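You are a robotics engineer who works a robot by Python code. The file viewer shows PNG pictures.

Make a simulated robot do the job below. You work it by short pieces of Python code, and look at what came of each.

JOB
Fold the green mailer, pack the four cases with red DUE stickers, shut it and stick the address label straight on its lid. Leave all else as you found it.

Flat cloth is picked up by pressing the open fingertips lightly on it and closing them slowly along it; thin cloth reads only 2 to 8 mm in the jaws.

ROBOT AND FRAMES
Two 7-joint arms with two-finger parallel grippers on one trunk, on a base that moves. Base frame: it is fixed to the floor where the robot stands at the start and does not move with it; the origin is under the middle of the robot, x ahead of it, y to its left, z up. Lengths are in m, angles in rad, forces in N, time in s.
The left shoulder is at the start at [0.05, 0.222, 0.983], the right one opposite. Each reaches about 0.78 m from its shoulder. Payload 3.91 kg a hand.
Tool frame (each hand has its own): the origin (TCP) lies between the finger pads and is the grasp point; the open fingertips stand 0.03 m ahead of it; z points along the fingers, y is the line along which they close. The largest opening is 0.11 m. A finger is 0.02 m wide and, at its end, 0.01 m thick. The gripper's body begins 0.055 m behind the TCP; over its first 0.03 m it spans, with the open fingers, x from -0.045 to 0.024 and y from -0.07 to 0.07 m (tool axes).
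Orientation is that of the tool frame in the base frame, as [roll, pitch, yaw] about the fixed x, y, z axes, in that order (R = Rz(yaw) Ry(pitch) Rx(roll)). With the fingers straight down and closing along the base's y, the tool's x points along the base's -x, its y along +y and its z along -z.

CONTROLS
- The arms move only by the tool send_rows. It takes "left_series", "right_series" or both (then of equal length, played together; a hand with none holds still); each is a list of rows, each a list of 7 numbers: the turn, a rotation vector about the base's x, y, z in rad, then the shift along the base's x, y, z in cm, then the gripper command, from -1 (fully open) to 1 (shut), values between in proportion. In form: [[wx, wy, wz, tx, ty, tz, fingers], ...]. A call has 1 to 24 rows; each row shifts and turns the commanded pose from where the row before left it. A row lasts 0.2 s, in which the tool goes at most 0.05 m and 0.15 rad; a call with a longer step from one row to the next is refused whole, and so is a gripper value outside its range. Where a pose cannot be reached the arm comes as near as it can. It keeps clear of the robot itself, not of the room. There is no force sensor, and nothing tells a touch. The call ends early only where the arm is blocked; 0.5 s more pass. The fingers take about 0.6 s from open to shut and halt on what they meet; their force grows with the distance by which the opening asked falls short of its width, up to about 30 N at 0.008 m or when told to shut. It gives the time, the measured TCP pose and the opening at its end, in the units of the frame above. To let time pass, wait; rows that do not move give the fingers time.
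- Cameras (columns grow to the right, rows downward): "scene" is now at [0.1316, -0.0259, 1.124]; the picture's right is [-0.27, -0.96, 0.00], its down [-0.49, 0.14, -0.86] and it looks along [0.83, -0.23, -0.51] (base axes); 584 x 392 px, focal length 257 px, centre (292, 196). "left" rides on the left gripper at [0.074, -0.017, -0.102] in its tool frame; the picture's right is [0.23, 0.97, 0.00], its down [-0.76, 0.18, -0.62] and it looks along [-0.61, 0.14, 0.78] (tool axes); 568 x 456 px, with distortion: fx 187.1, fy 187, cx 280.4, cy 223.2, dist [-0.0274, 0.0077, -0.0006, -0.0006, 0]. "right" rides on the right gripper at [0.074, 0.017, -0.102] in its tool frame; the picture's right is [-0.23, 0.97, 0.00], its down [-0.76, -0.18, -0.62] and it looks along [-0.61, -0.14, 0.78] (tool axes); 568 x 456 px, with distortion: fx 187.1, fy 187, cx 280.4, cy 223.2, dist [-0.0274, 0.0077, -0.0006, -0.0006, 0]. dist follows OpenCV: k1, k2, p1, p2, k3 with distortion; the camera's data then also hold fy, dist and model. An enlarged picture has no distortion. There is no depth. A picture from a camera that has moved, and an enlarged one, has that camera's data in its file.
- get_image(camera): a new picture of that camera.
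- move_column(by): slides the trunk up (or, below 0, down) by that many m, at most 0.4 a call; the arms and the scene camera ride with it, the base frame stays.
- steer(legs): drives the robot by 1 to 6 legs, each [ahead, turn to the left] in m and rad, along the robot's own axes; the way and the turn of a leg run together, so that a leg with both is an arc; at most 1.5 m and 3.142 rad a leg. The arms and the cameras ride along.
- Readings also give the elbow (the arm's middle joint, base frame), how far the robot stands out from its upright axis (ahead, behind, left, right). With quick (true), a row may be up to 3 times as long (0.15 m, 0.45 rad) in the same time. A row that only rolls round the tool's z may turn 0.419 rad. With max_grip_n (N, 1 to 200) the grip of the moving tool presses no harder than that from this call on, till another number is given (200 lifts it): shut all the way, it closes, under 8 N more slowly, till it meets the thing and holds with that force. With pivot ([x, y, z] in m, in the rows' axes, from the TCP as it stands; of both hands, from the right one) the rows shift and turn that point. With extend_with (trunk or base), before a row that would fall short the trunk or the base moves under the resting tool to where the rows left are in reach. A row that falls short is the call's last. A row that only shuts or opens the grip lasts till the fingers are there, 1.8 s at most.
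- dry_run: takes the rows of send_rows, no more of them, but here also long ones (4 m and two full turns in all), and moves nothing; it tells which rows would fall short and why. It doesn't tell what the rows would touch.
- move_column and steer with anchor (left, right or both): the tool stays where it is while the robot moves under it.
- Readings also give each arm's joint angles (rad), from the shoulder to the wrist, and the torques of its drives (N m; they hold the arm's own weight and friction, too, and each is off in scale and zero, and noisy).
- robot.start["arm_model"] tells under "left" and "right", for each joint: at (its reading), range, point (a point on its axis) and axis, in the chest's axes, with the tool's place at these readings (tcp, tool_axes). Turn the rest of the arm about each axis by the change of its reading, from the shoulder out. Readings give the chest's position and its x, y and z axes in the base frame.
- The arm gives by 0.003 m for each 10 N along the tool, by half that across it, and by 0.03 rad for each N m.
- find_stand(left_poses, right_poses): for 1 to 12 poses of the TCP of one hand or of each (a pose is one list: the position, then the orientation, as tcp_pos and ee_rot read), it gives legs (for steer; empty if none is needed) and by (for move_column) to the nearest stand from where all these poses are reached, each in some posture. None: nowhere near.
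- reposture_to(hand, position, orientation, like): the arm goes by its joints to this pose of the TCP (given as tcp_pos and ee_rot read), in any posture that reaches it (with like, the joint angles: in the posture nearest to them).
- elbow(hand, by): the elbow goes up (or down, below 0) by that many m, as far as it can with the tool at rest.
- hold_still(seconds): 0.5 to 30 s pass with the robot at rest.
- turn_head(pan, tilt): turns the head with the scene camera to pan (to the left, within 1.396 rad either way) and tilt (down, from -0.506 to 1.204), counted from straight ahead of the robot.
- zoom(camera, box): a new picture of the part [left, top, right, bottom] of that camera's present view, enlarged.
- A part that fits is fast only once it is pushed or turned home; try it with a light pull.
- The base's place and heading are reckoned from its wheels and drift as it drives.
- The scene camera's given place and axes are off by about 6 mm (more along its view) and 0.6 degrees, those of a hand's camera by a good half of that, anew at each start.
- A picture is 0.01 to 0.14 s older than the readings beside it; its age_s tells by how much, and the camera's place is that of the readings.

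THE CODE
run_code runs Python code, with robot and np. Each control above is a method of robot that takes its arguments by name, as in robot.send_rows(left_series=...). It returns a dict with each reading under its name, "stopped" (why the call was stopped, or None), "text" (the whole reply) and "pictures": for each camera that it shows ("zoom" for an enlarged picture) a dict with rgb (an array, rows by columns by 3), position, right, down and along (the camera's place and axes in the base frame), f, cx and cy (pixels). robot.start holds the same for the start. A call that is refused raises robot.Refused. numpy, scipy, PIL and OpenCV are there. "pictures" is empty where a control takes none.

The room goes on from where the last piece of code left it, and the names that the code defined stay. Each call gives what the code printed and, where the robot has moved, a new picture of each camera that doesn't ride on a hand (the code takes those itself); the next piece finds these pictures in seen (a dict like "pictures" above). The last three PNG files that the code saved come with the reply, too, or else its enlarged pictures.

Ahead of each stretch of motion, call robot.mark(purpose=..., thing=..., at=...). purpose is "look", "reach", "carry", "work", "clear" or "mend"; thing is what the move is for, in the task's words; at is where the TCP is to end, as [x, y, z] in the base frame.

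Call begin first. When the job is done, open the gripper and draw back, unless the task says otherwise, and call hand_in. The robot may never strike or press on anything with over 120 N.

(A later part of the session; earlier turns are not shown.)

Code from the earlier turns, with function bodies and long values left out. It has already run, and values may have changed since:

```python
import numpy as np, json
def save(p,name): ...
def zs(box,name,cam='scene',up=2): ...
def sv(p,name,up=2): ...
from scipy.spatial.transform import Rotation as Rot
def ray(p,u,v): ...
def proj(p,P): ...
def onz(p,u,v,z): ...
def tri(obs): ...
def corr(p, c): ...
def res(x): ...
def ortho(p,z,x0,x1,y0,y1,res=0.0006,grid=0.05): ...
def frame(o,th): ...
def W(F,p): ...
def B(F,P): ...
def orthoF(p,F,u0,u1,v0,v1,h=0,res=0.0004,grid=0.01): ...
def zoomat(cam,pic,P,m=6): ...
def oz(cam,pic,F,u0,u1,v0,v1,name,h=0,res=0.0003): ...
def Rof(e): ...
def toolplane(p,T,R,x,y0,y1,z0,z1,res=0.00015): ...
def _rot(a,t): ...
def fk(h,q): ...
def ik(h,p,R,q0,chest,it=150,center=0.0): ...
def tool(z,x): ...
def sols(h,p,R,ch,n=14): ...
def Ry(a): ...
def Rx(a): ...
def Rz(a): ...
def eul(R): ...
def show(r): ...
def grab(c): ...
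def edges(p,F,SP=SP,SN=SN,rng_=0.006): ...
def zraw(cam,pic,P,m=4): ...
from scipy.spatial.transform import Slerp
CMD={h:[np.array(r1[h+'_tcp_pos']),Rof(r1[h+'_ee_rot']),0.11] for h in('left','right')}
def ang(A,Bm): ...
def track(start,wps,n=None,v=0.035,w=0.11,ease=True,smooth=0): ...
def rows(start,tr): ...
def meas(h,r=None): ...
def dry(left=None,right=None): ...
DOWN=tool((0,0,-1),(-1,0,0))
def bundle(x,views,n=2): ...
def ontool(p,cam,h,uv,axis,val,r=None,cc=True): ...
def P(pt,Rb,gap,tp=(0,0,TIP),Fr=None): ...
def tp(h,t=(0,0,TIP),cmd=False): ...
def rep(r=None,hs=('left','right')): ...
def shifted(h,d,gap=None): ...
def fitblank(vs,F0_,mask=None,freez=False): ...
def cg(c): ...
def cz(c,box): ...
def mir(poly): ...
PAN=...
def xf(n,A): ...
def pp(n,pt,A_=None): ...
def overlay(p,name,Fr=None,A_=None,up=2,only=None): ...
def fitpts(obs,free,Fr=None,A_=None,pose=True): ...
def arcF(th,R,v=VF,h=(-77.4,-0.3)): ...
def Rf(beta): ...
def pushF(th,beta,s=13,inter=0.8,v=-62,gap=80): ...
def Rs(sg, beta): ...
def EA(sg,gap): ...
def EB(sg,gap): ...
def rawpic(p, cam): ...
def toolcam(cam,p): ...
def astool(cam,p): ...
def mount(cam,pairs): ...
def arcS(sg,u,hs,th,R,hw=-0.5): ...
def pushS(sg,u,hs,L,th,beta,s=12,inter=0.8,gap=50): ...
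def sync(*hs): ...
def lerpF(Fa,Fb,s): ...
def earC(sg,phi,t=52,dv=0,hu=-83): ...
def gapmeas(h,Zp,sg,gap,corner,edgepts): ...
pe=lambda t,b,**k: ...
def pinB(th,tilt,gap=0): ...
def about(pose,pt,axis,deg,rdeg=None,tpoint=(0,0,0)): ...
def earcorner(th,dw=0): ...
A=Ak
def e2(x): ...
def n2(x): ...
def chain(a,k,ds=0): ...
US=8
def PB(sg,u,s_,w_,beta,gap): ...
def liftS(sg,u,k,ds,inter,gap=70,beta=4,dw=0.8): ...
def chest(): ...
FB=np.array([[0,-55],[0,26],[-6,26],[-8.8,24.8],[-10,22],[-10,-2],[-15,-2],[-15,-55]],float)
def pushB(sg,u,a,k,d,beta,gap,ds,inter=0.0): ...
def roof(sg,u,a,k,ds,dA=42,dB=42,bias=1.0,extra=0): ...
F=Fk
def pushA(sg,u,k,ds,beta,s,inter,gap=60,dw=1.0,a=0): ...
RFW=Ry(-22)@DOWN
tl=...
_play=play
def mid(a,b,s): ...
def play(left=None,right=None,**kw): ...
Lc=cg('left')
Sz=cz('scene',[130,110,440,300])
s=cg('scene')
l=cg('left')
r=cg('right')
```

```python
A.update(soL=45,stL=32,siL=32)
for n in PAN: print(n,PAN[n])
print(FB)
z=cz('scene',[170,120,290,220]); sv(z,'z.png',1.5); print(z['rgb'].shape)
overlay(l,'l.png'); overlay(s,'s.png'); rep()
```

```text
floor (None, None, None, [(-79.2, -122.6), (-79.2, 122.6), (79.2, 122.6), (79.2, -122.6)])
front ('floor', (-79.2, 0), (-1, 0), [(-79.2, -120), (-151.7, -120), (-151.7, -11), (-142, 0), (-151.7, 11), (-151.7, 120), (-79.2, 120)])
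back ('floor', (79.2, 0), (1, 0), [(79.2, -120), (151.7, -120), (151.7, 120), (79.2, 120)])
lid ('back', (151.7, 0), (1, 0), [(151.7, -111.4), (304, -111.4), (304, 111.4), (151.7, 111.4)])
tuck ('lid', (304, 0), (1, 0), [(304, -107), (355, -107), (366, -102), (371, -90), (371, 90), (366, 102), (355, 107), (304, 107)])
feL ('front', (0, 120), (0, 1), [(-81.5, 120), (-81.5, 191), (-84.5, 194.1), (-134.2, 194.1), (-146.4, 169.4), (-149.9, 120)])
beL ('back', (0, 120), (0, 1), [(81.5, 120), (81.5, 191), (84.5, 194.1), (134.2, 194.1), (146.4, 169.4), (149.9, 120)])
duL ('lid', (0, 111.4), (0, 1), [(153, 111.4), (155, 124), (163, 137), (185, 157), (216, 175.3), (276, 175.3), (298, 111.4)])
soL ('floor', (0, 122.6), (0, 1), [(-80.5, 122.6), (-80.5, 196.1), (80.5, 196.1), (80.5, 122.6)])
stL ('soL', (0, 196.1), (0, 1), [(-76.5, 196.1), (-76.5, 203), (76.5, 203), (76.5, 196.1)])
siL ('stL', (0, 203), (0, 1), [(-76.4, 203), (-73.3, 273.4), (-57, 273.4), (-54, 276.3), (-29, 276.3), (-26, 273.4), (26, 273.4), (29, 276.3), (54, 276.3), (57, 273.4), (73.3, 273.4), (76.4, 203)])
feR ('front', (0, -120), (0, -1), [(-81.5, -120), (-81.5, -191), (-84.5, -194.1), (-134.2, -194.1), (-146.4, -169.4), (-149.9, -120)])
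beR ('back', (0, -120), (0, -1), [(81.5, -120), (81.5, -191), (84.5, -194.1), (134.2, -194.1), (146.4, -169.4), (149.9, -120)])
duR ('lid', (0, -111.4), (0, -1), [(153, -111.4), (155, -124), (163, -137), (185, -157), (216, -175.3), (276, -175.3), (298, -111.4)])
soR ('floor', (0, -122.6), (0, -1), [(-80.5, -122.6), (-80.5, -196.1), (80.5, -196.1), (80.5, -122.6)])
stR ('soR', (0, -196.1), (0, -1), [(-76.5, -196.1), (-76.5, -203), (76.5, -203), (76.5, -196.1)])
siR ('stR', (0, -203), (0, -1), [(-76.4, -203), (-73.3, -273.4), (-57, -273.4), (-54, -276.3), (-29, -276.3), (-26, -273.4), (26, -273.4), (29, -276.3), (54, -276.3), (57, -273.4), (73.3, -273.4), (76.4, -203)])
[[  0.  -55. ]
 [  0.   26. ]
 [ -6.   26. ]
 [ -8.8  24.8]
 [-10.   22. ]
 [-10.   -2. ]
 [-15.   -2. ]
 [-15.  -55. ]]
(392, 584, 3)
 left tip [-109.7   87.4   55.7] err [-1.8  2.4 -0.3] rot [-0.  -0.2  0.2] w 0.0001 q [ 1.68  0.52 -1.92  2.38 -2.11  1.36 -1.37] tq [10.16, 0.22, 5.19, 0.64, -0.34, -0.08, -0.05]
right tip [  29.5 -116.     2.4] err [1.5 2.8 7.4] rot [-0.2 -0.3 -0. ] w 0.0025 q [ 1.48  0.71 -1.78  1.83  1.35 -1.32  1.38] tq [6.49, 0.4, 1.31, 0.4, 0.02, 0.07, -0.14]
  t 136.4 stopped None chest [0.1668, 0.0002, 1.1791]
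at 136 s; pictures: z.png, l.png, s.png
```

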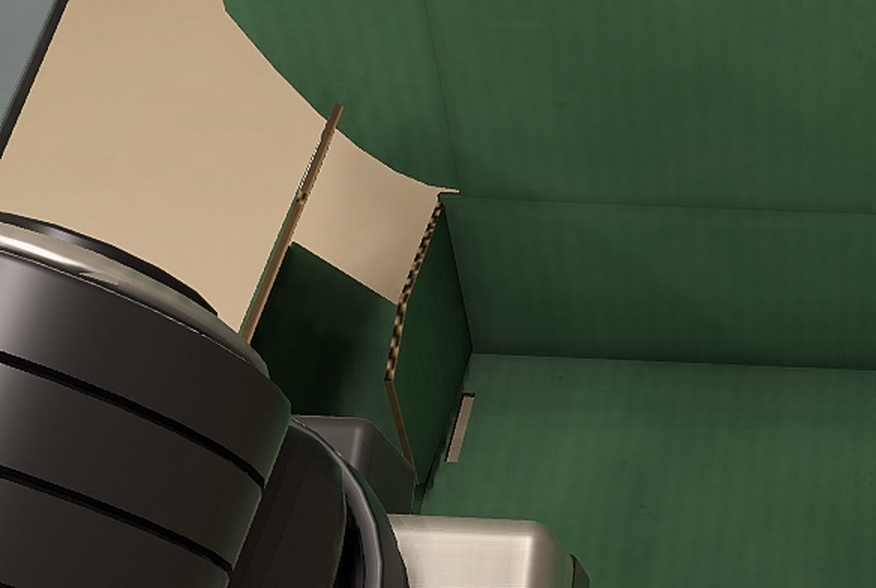

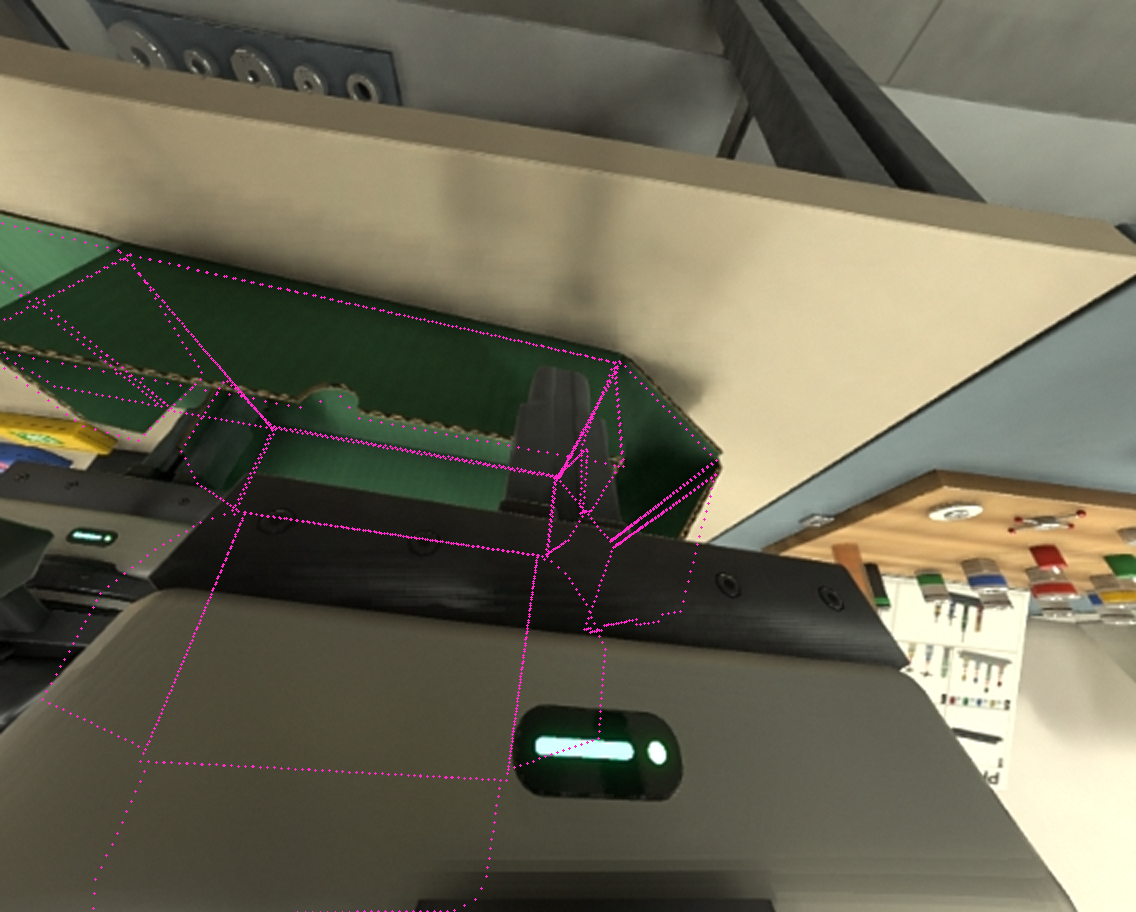

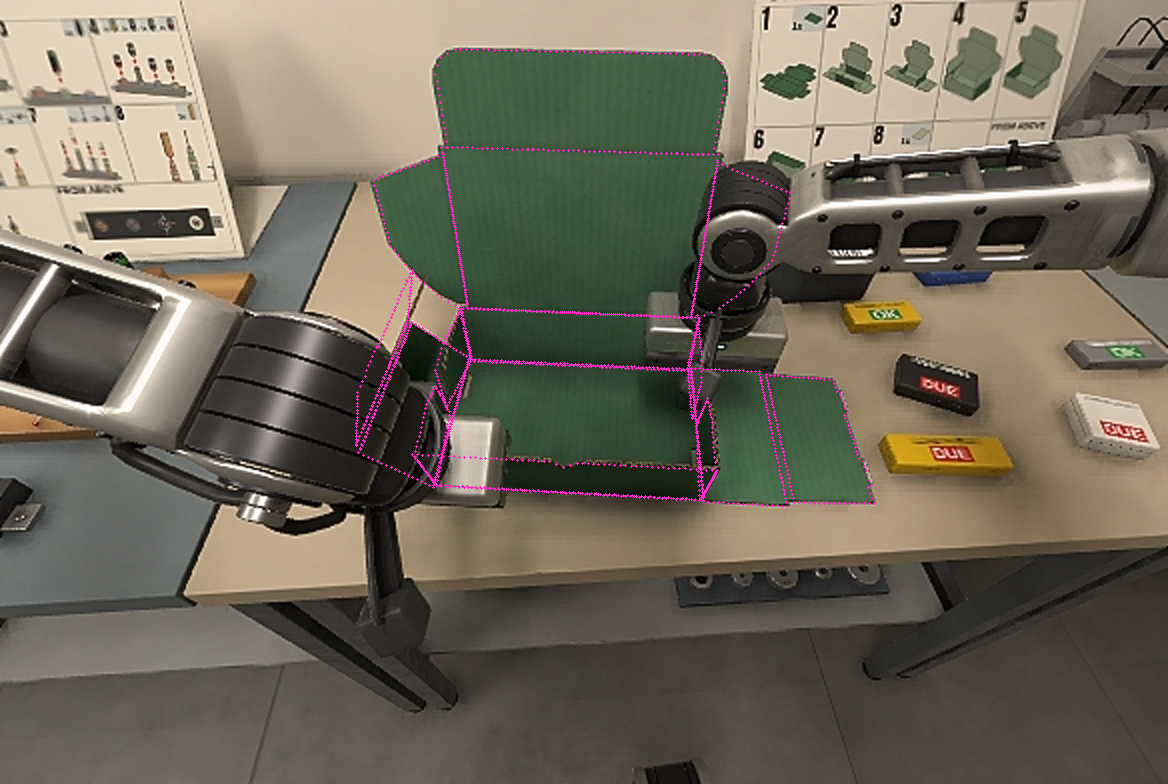

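```python
k=2/1.5
obs=[(l,'floor',(-80.5,121.5,-2.0),(621,353)),(l,'front',(-151.7,120,-1.3),(621,461)),(l,'soL',(-80.5,196.1,-1.3),(720,456)),(l,'floor',(-80.5,-121.5,-2),(120,243)),
(s,'front',(-151.7,-120,-1.3),(718,466)),(s,'siR',(-73.3,-273.4,0),(874,502)),(s,'siR',(73.3,-273.4,0),(835,378)),
(z,'floor',(79.2,120,0),(471*k,353*k)),(z,'back',(151.7,120,0),(441*k,193*k)),(z,'beL',(134.2,194.1,-1.3),(390*k,380*k)),(z,'soL',(80.5,196.1,0),(292*k,241*k)),(z,'siL',(73.3,273.4,-1.3),(338*k,105*k)),
(r,'siR',(-73.3,-273.4,0),(-2,205)),(r,'siR',(73.3,-273.4,0),(303,517)),(r,'soR',(-80.5,-196.1,0),(134,110)),(r,'feR',(-134.2,-194.1,-1.3),(489,404))]
Fk,Ak=fitpts(obs,['front','back','beL','soL','siL','feR'])
```

```text
pose [0.9 1.4 0.3] {'front': np.float64(79.3), 'back': np.float64(84.8), 'beL': np.float64(90.1), 'soL': np.float64(45.1), 'siL': np.float64(44.6), 'feR': np.float64(90.3)} res [ -0.   7.   6.   4.  -0.   4.   9.   9.  -1.   5.  -2.  -0.  -4.   0.
  -7.  -3. -10.   5.   0.  -4.  -2.  -0.  -0.   0. -43.  29.   5.   2.
   6.   6.   1.   4.]
at 136 s; pictures: none, as the robot has not moved
```

```python
A.update(front=79.3,back=85.5,beL=89,soL=45,stL=36,siL=36)
g=P((-88,85,56),RFW,0)
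robot.mark(purpose='mend',thing='front wall of the mailer',at=g[0].round(3).tolist())
play(left=track(CMD['left'],[g],n=4)+[g]*2)
s=cg('scene'); l=cg('left'); r=cg('right')
A2=dict(A,front=90)
overlay(l,'l.png',A_=A2); overlay(r,'r.png',A_=A2); z=cz('scene',[240,170,380,264]); overlay(z,'z.png',A_=A2)
```

```text
left tip [-89.9  87.   56.4] err [-1.9  1.9  0.4] rot [ 0.  -0.1  0.2] w 0.0001 q [ 1.69  0.52 -1.91  2.31 -2.08  1.33 -1.43] tq [10.42, -0.13, 5.18, 0.06, -0.58, 0.04, 0.04]
right tip [  29.5 -116.     2.4] err [1.5 2.8 7.4] rot [-0.2 -0.3 -0. ] w 0.0025 q [ 1.48  0.71 -1.78  1.83  1.35 -1.32  1.38] tq [6.3, 0.6, 1.27, 0.34, 0.1, 0.11, -0.16]
  t 137.7 stopped None chest [0.1667, 0.0002, 1.1791]
at 138 s; pictures: scene, l.png, r.png, z.png
```

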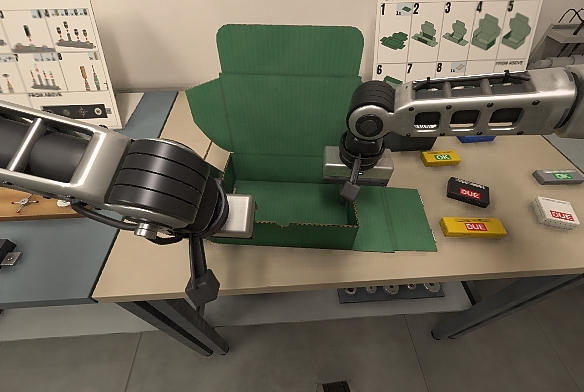

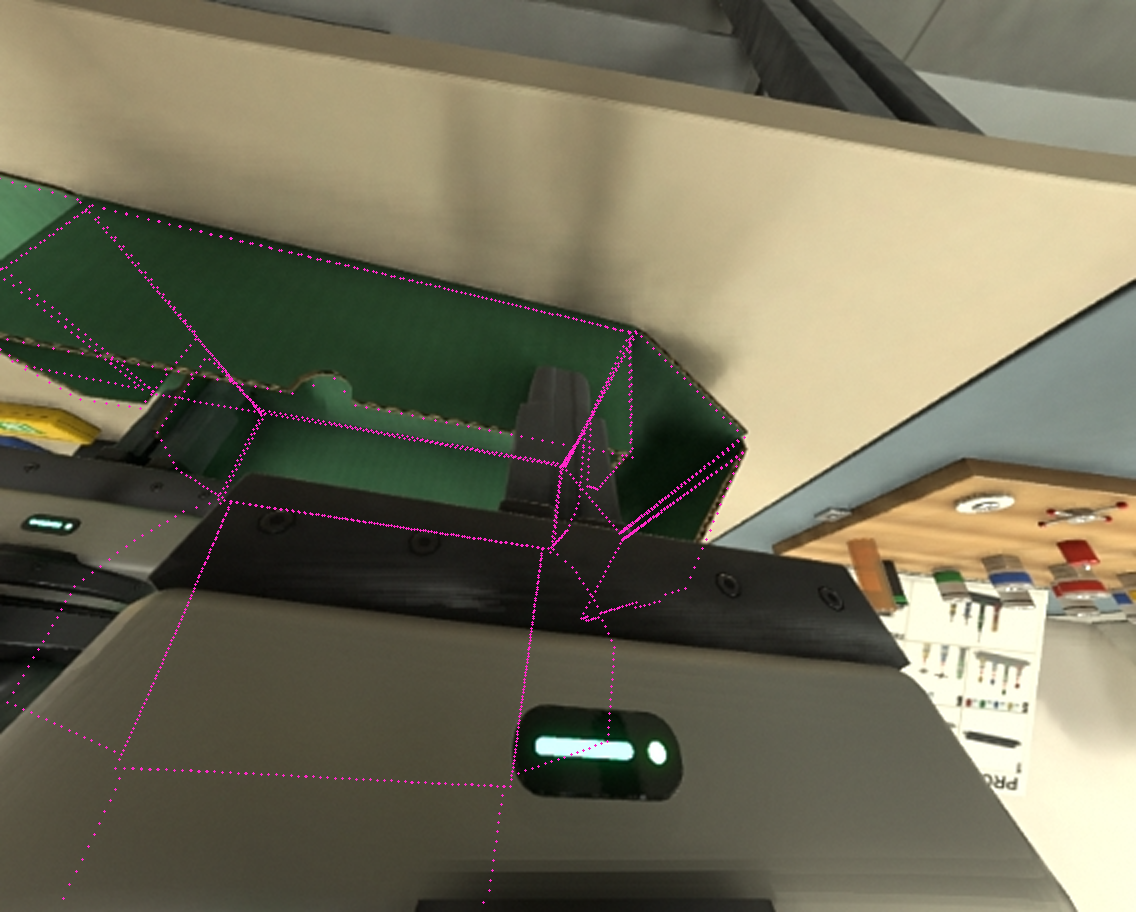

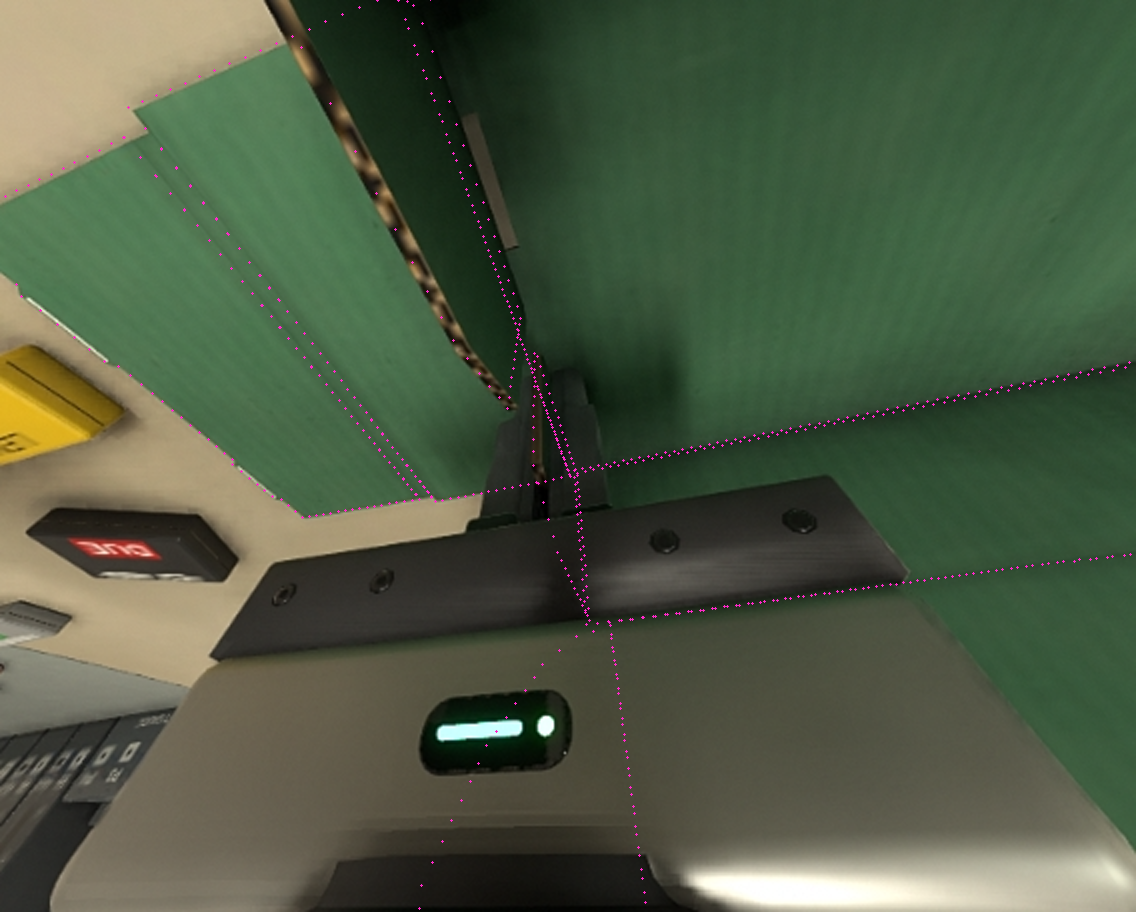

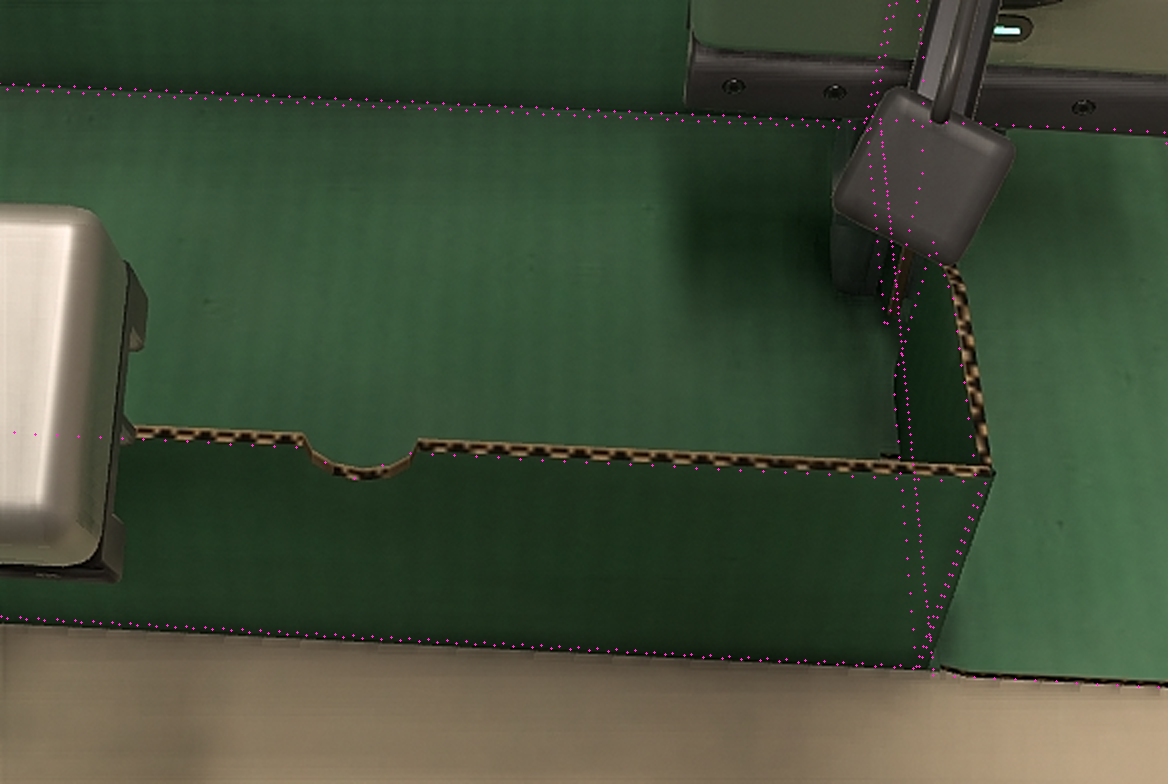

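```python
w1=P((-106,100,60),RFW,0); w2=P((-112,190,82),Ry(-14)@Rs(1,14),10)
robot.mark(purpose='reach',thing='left side wall of the mailer',at=w2[0].round(3).tolist())
play(left=track(CMD['left'],[w1,w2],smooth=1))
s=cg('scene'); l=cg('left'); r=cg('right')
overlay(l,'l.png',A_=A2); overlay(r,'r.png',A_=A2); z=cz('scene',[180,120,380,264]); overlay(z,'z.png',A_=A2)
```

```text
left tip [-113.7  193.8   82.1] err [-1.7  3.9  0. ] rot [-0.3 -0.1  0.1] w 0.0087 q [ 1.78  1.16 -1.94  2.35 -1.7   1.04 -2.16] tq [7.52, -1.9, 5.13, 0.06, -0.17, -0.23, 0.06]
right tip [  29.5 -116.     2.4] err [1.5 2.8 7.4] rot [-0.2 -0.3 -0. ] w 0.0025 q [ 1.47  0.71 -1.78  1.83  1.35 -1.31  1.38] tq [6.66, 0.44, 1.21, 0.57, 0.01, 0.13, -0.11]
  t 139.2 stopped None chest [0.1675, 0.0007, 1.1836]
at 139 s; pictures: scene, l.png, r.png, z.png
```

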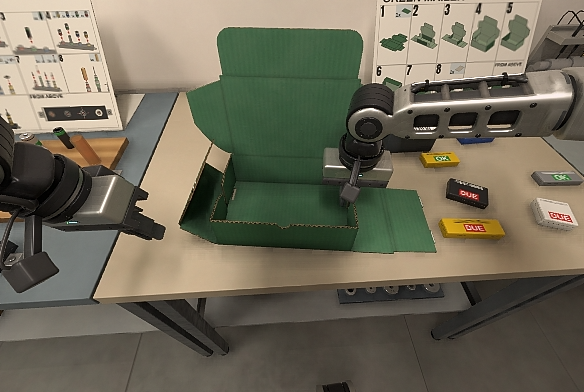

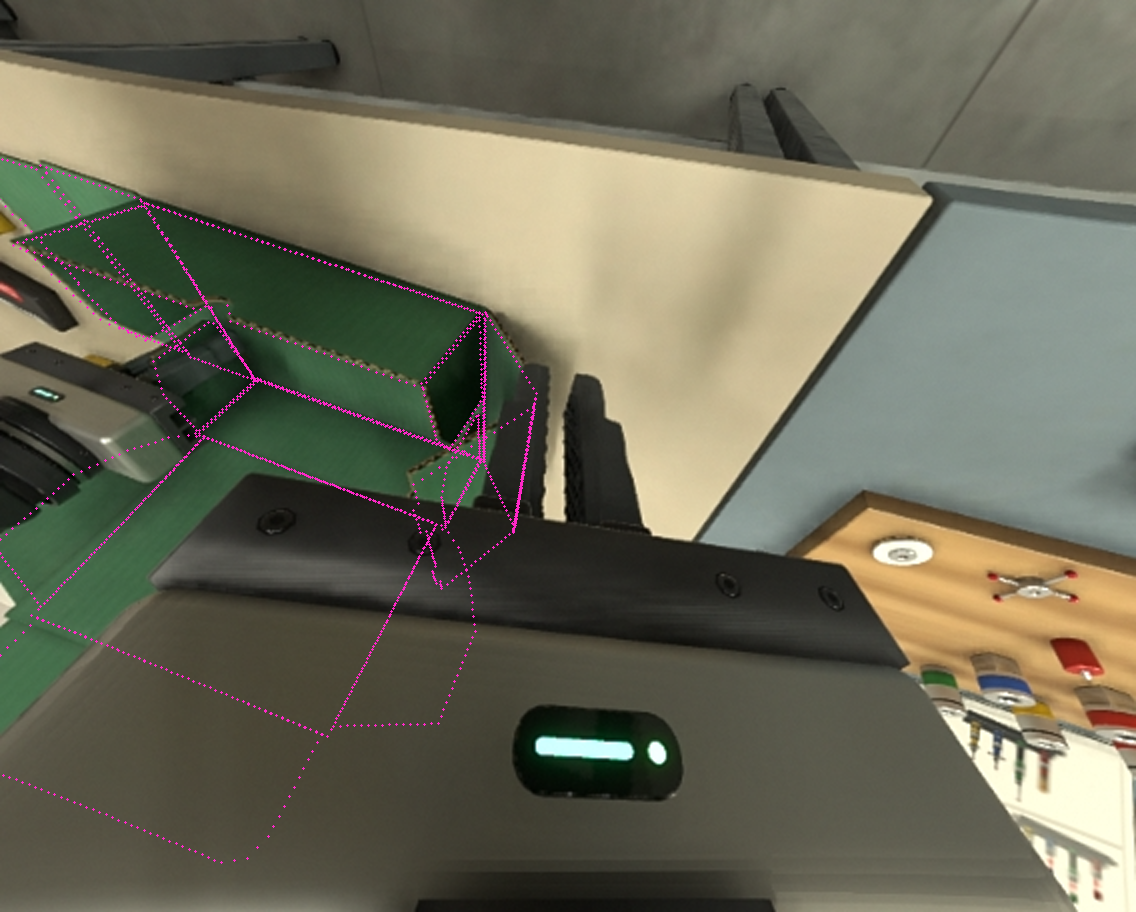

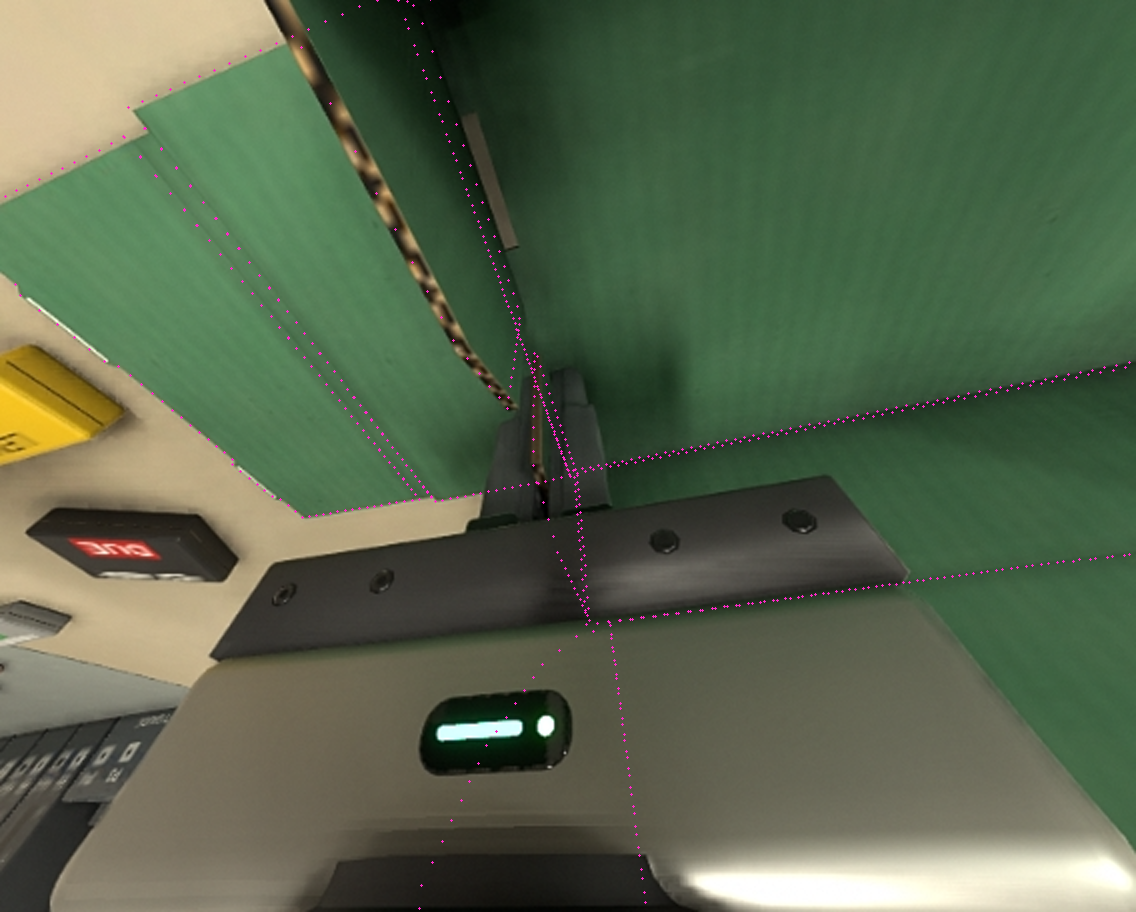

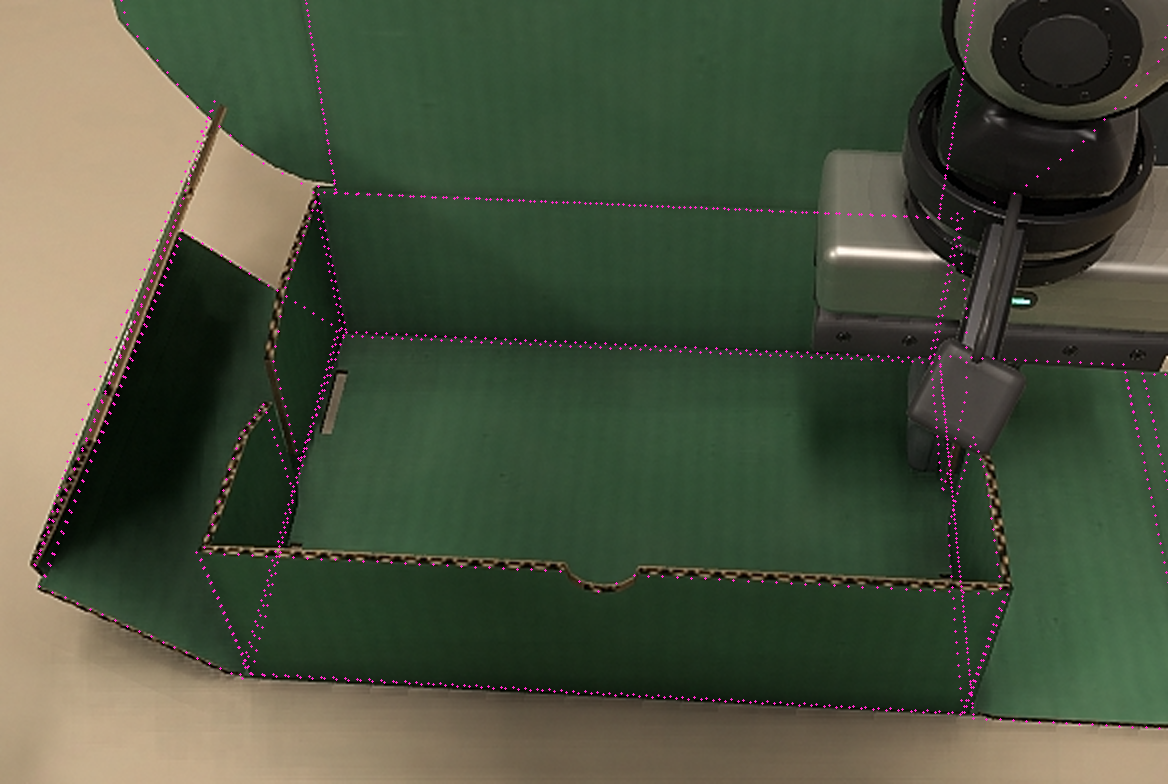

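```python
A.update(front=90.5)
obs=[(z,'soL',(-80.5,196.1,-1.3),(40,587)),(z,'soL',(80.5,196.1,0),(180,232)),(z,'siL',(73.3,273.4,-1.3),(222,108)),(z,'siL',(-76.4,203,-1.3),(36,565)),(l,'siL',(-73.3,273.4,-1.3),(409,472)),
(z,'floor',(79.2,120,0),(344,331)),(z,'front',(-151.7,120,-1.3),(203,549)),(z,'front',(-151.7,-120,-1.3),(1008,588)),(z,'back',(151.7,120,0),(317,188)),(l,'front',(-151.7,120,-1.3),(424,385)),(l,'floor',(-80.5,121.5,-2),(485,308))]
Fk,Ak=fitpts(obs,['front','back','soL','stL','siL'])
ds=2.9
seq=[(50,73,46,37,68),(60,75,46,39,76),(70,78,45,41,82),(77,80,45,43,81),(83,84,45,44,77),(88,88,45,45,72)]
pre=pushB(1,8,38,70,46,35,62,ds,inter=-3)
wp=[P((-55,222,92),Ry(-6)@Rs(1,26),35),pre]
tr=track(CMD['left'],wp,smooth=1)+[pushB(1,8,a,k,d,b,g,ds) for a,k,d,b,g in seq]+[roof(1,8,90,k,ds,dB=45) for k in (94,101,108,115,122)]
for p in tr:
    g=p[2]*1000
    print([ (B(F,p[0]+p[1]@np.array(e)/1000)*1000).round(0) for e in (EB(1,g),EA(1,g))],round(g))
dry(left=tr[:24])
```

```text
pose [ 1.3 -0.6  0.4] {'front': np.float64(91.4), 'back': np.float64(83.5), 'soL': np.float64(43.7), 'stL': np.float64(43.0), 'siL': np.float64(34.2)} res [-1.  3.  0.  1.  3.  0. -1.  1.  0.  5. -0.  0. -2.  1.  2. -0. -2. -1.
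 -4.  4. -1.  3.]
[array([-99., 191.,  86.]), array([-99., 204.,  82.])] 14
[array([-81., 197.,  92.]), array([-80., 219.,  83.])] 24
[array([-58., 201.,  96.]), array([-57., 231.,  82.])] 33
[array([-32., 196.,  95.]), array([-31., 235.,  73.])] 45
[array([ -9., 187.,  93.]), array([ -8., 234.,  62.])] 57
[array([  8., 182.,  90.]), array([  8., 233.,  54.])] 62
[array([  8., 154.,  98.]), array([  8., 208.,  57.])] 68
[array([  8., 134.,  99.]), array([  8., 193.,  51.])] 76
[array([  8., 111.,  99.]), array([  8., 173.,  45.])] 82
[array([ 8., 98., 95.]), array([  8., 157.,  40.])] 81
[array([ 8., 87., 89.]), array([  8., 142.,  35.])] 77
[array([ 8., 79., 82.]), array([  8., 130.,  31.])] 72
[array([ 8., 75., 75.]), array([  8., 126.,  30.])] 67
[array([ 8., 76., 69.]), array([  8., 126.,  30.])] 63
[array([ 8., 77., 64.]), array([  8., 126.,  30.])] 59
[array([ 8., 78., 58.]), array([  8., 126.,  30.])] 55
[array([ 8., 81., 53.]), array([  8., 126.,  30.])] 51
every row is in reach
at 139 s; pictures: scene
```

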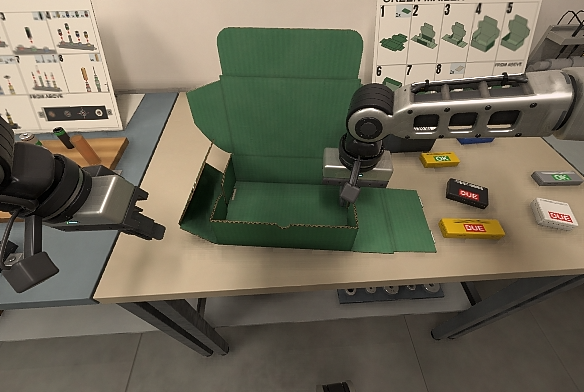

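```python
robot.mark(purpose='reach',thing='left side wall of the mailer',at=pre[0].round(3).tolist())
n0=len(tr)-11
play(left=tr[:n0],quiet=True)
robot.mark(purpose='work',thing='left side wall of the mailer',at=tr[-1][0].round(3).tolist())
play(left=tr[n0:])
s=cg('scene'); l=cg('left'); r=cg('right')
A.update(soL=90,stL=61,siL=61)
overlay(l,'l.png'); z=cz('scene',[180,120,380,264]); overlay(z,'z.png'); sv(z,'z0.png')
```

```text
left tip [  5.4 105.3  42.9] err [-2.7  2.   1.4] rot [ 0.2 -0.1  0.2] w 0.0505 q [ 1.66  0.6  -1.96  1.62 -1.11  0.92 -2.53] tq [11.33, -1.12, 5.1, 0.45, 0.27, 0.0, -0.02]
right tip [  30.  -117.2    1. ] err [2.  1.6 6. ] rot [-0.1 -0.4  0.1] w 0.0025 q [ 1.48  0.71 -1.78  1.83  1.35 -1.32  1.37] tq [6.07, 0.7, 1.18, 1.18, 0.44, 0.12, -0.05]
  t 143.6 stopped None chest [0.1676, 0.0007, 1.1803]
at 144 s; pictures: scene, l.png, z.png, z0.png
```

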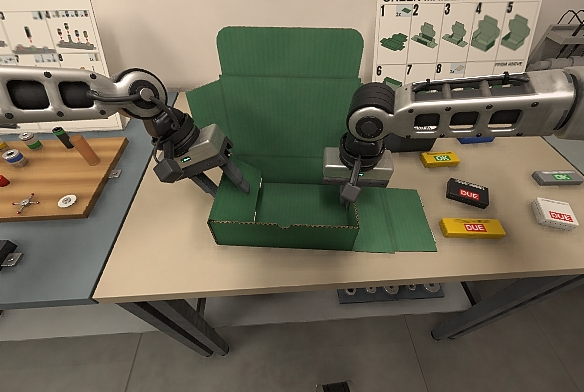

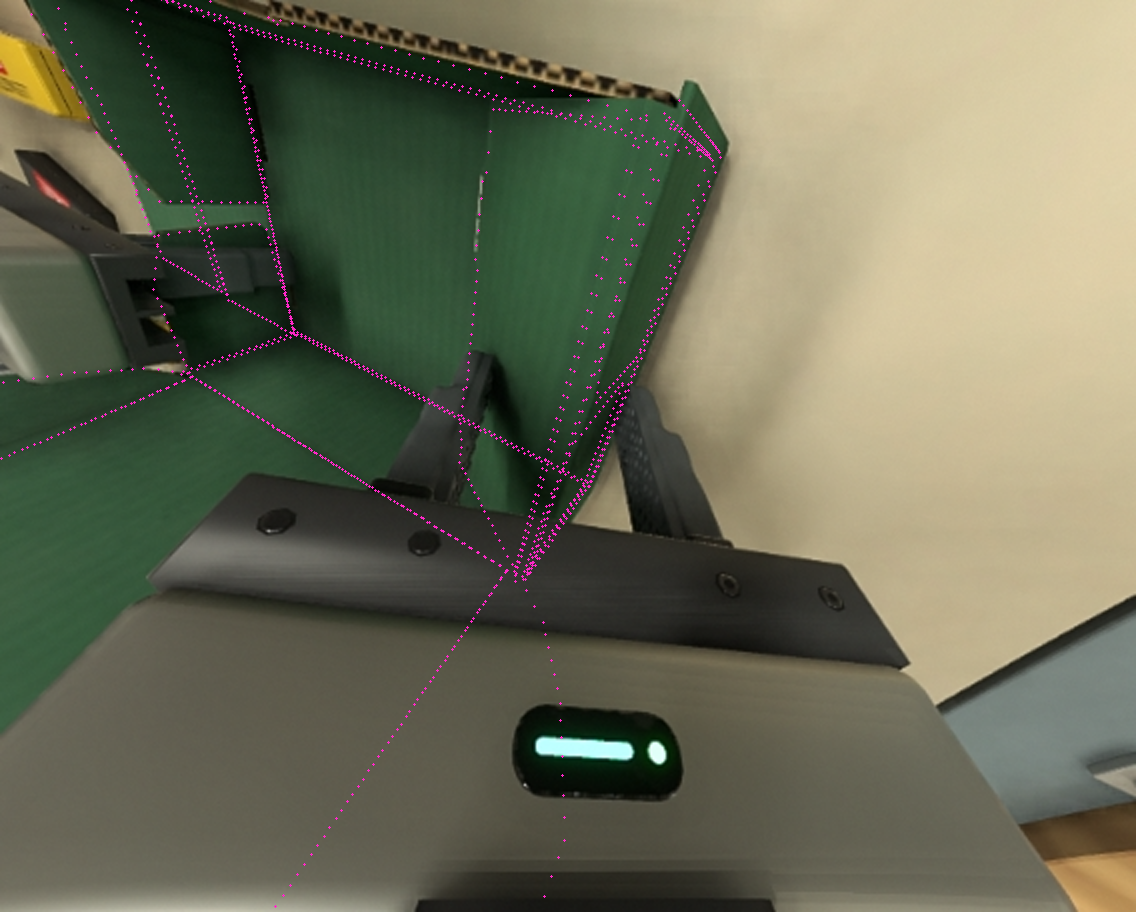

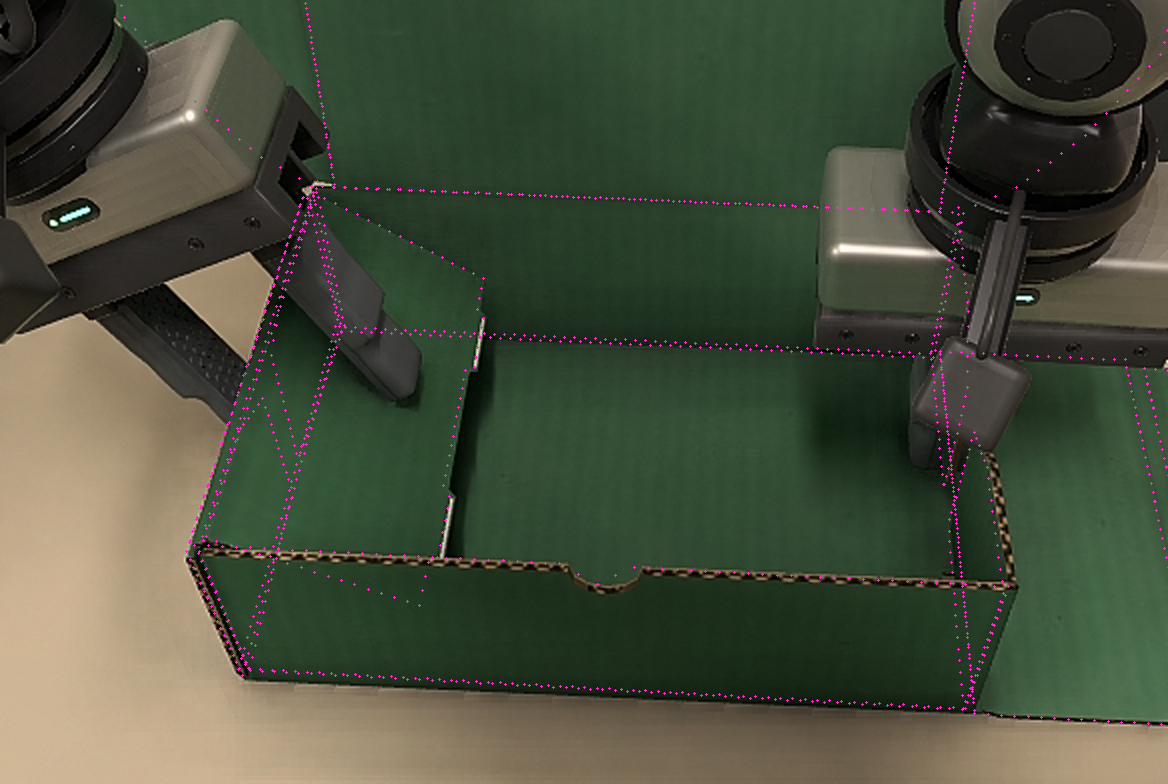

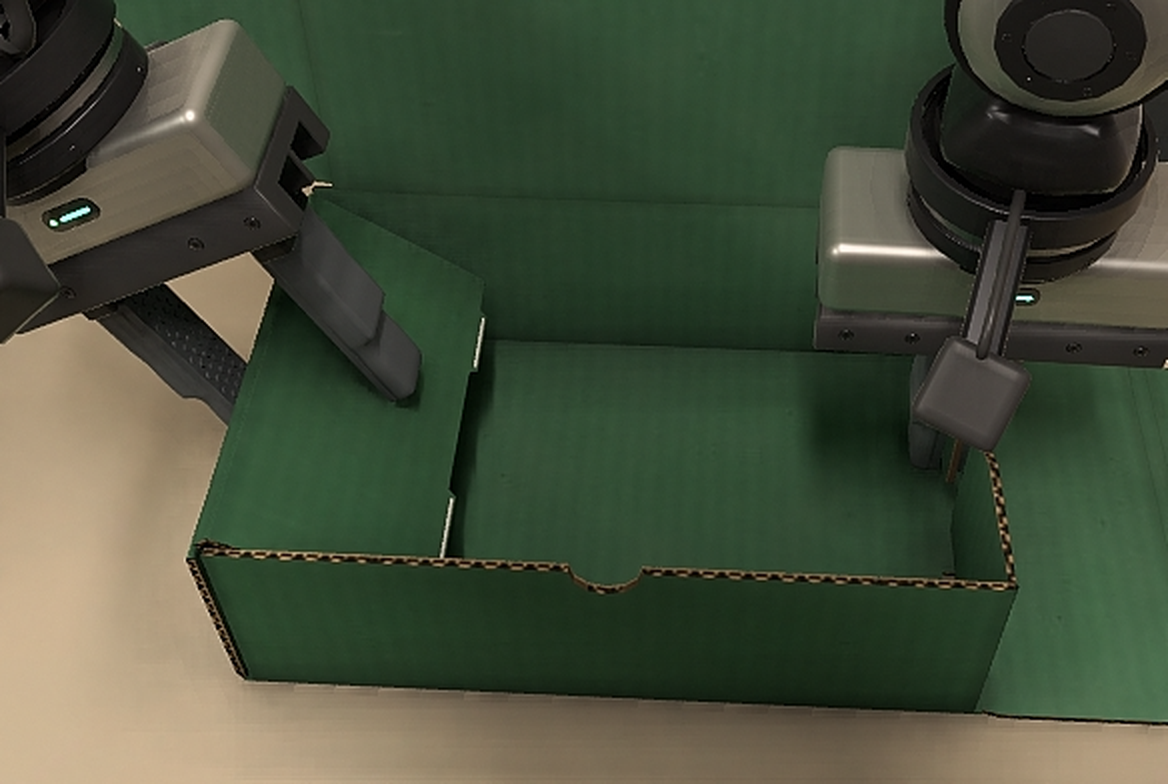

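```python
ks=[(130,45,43),(138,45,43),(146,45,44),(154,45,44.5),(162,45,45),(170,45,45),(176,45,45),(180,45,45)]
tr=[roof(1,8,90,k,ds,dA=dA,dB=dB) for k,dB,dA in ks]
last=[tr[-1][0],tr[-1][1],0.0]
tr+=[last]*2
for p in tr:
    g=p[2]*1000
    print([ (B(F,p[0]+p[1]@np.array(e)/1000)*1000).round(1) for e in (EB(1,g),EA(1,g))],round(g,1))
robot.mark(purpose='work',thing='left inner wall of the mailer',at=tr[-1][0].round(3).tolist())
r_=play(left=tr); print(r_['text'][:600])
s=cg('scene'); l=cg('left'); r=cg('right')
A.update(soL=90,stL=90,siL=90)
overlay(l,'l.png'); z=cz('scene',[200,160,290,250]); overlay(z,'z.png'); sv(z,'z0.png')
```

```text
[array([ 8. , 83.9, 47.2]), array([  8. , 125.8,  29.2])] 45.6
[array([ 8. , 88. , 42.1]), array([  8. , 125.8,  29.2])] 40.0
[array([ 8. , 92.7, 37.6]), array([  8. , 125.8,  28.2])] 34.5
[array([ 8. , 97.9, 33.9]), array([  8. , 125.8,  27.7])] 28.6
[array([  8. , 103.5,  30.9]), array([  8. , 125.8,  27.2])] 22.6
[array([  8. , 109.5,  28.7]), array([  8. , 125.8,  27.2])] 16.3
[array([  8. , 114.2,  27.6]), array([  8. , 125.8,  27.2])] 11.6
[array([  8. , 117.3,  27.2]), array([  8. , 125.8,  27.2])] 8.5
[array([  8. , 121.6,  27.2]), array([  8. , 121.6,  27.2])] 0.0
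[array([  8. , 121.6,  27.2]), array([  8. , 121.6,  27.2])] 0.0
 left tip [  5.2 120.2  29.8] err [-2.8 -1.3  2.6] rot [-0.  -0.   0.3] w 0.0085 q [ 1.81  0.34 -2.13  1.6  -1.33  1.1  -2.19] tq [11.37, 1.3, 2.97, -1.44, -0.42, 0.51, -0.11]
right tip [  29.  -117.2    0.9] err [1.  1.6 5.9] rot [-0.1 -0.4  0.1] w 0.0025 q [ 1.48  0.71 -1.78  1.83  1.35 -1.32  1.38] tq [6.36, 0.0, 1.63, 0.76, 0.21, 0.5, -0.06]
  t 146.3 stopped None chest [0.1671, 0.0001, 1.1794]
t: 146.3
left_tcp_pos: [0.623, 0.0792, 0.9219]
left_ee_rot: [-3.141, 0.0, 2.957]
left_grip_width: 0.0085
left_joint angles: [1.813, 0.342, -2.133, 1.6, -1.326, 1.096, -2.192]
left_joint torques: [11.37, 1.3, 2.97, -1.44, -0.42, 0.51, -0.11]
left_elbow: [0.4995, 0.3069, 1.2375]
right_tcp_pos: [0.5998, -0.158, 0.8929]
right_ee_rot: [-3.14, 0.076, 2.933]
right_grip_width: 0.0025
right_joint angles: [1.478, 0.709, -1.778, 1.833, 1.354, -1.319, 1.375]
right_joint torques: [6.36, 0.0, 1.63, 0.76, 0.21, 0.5, -0.06]
right_elbow: [0.452, -0.4006, 1.1552]
left joints allow a turn about the tool's z of:
at 146 s; pictures: scene, l.png, z.png, z0.png
```

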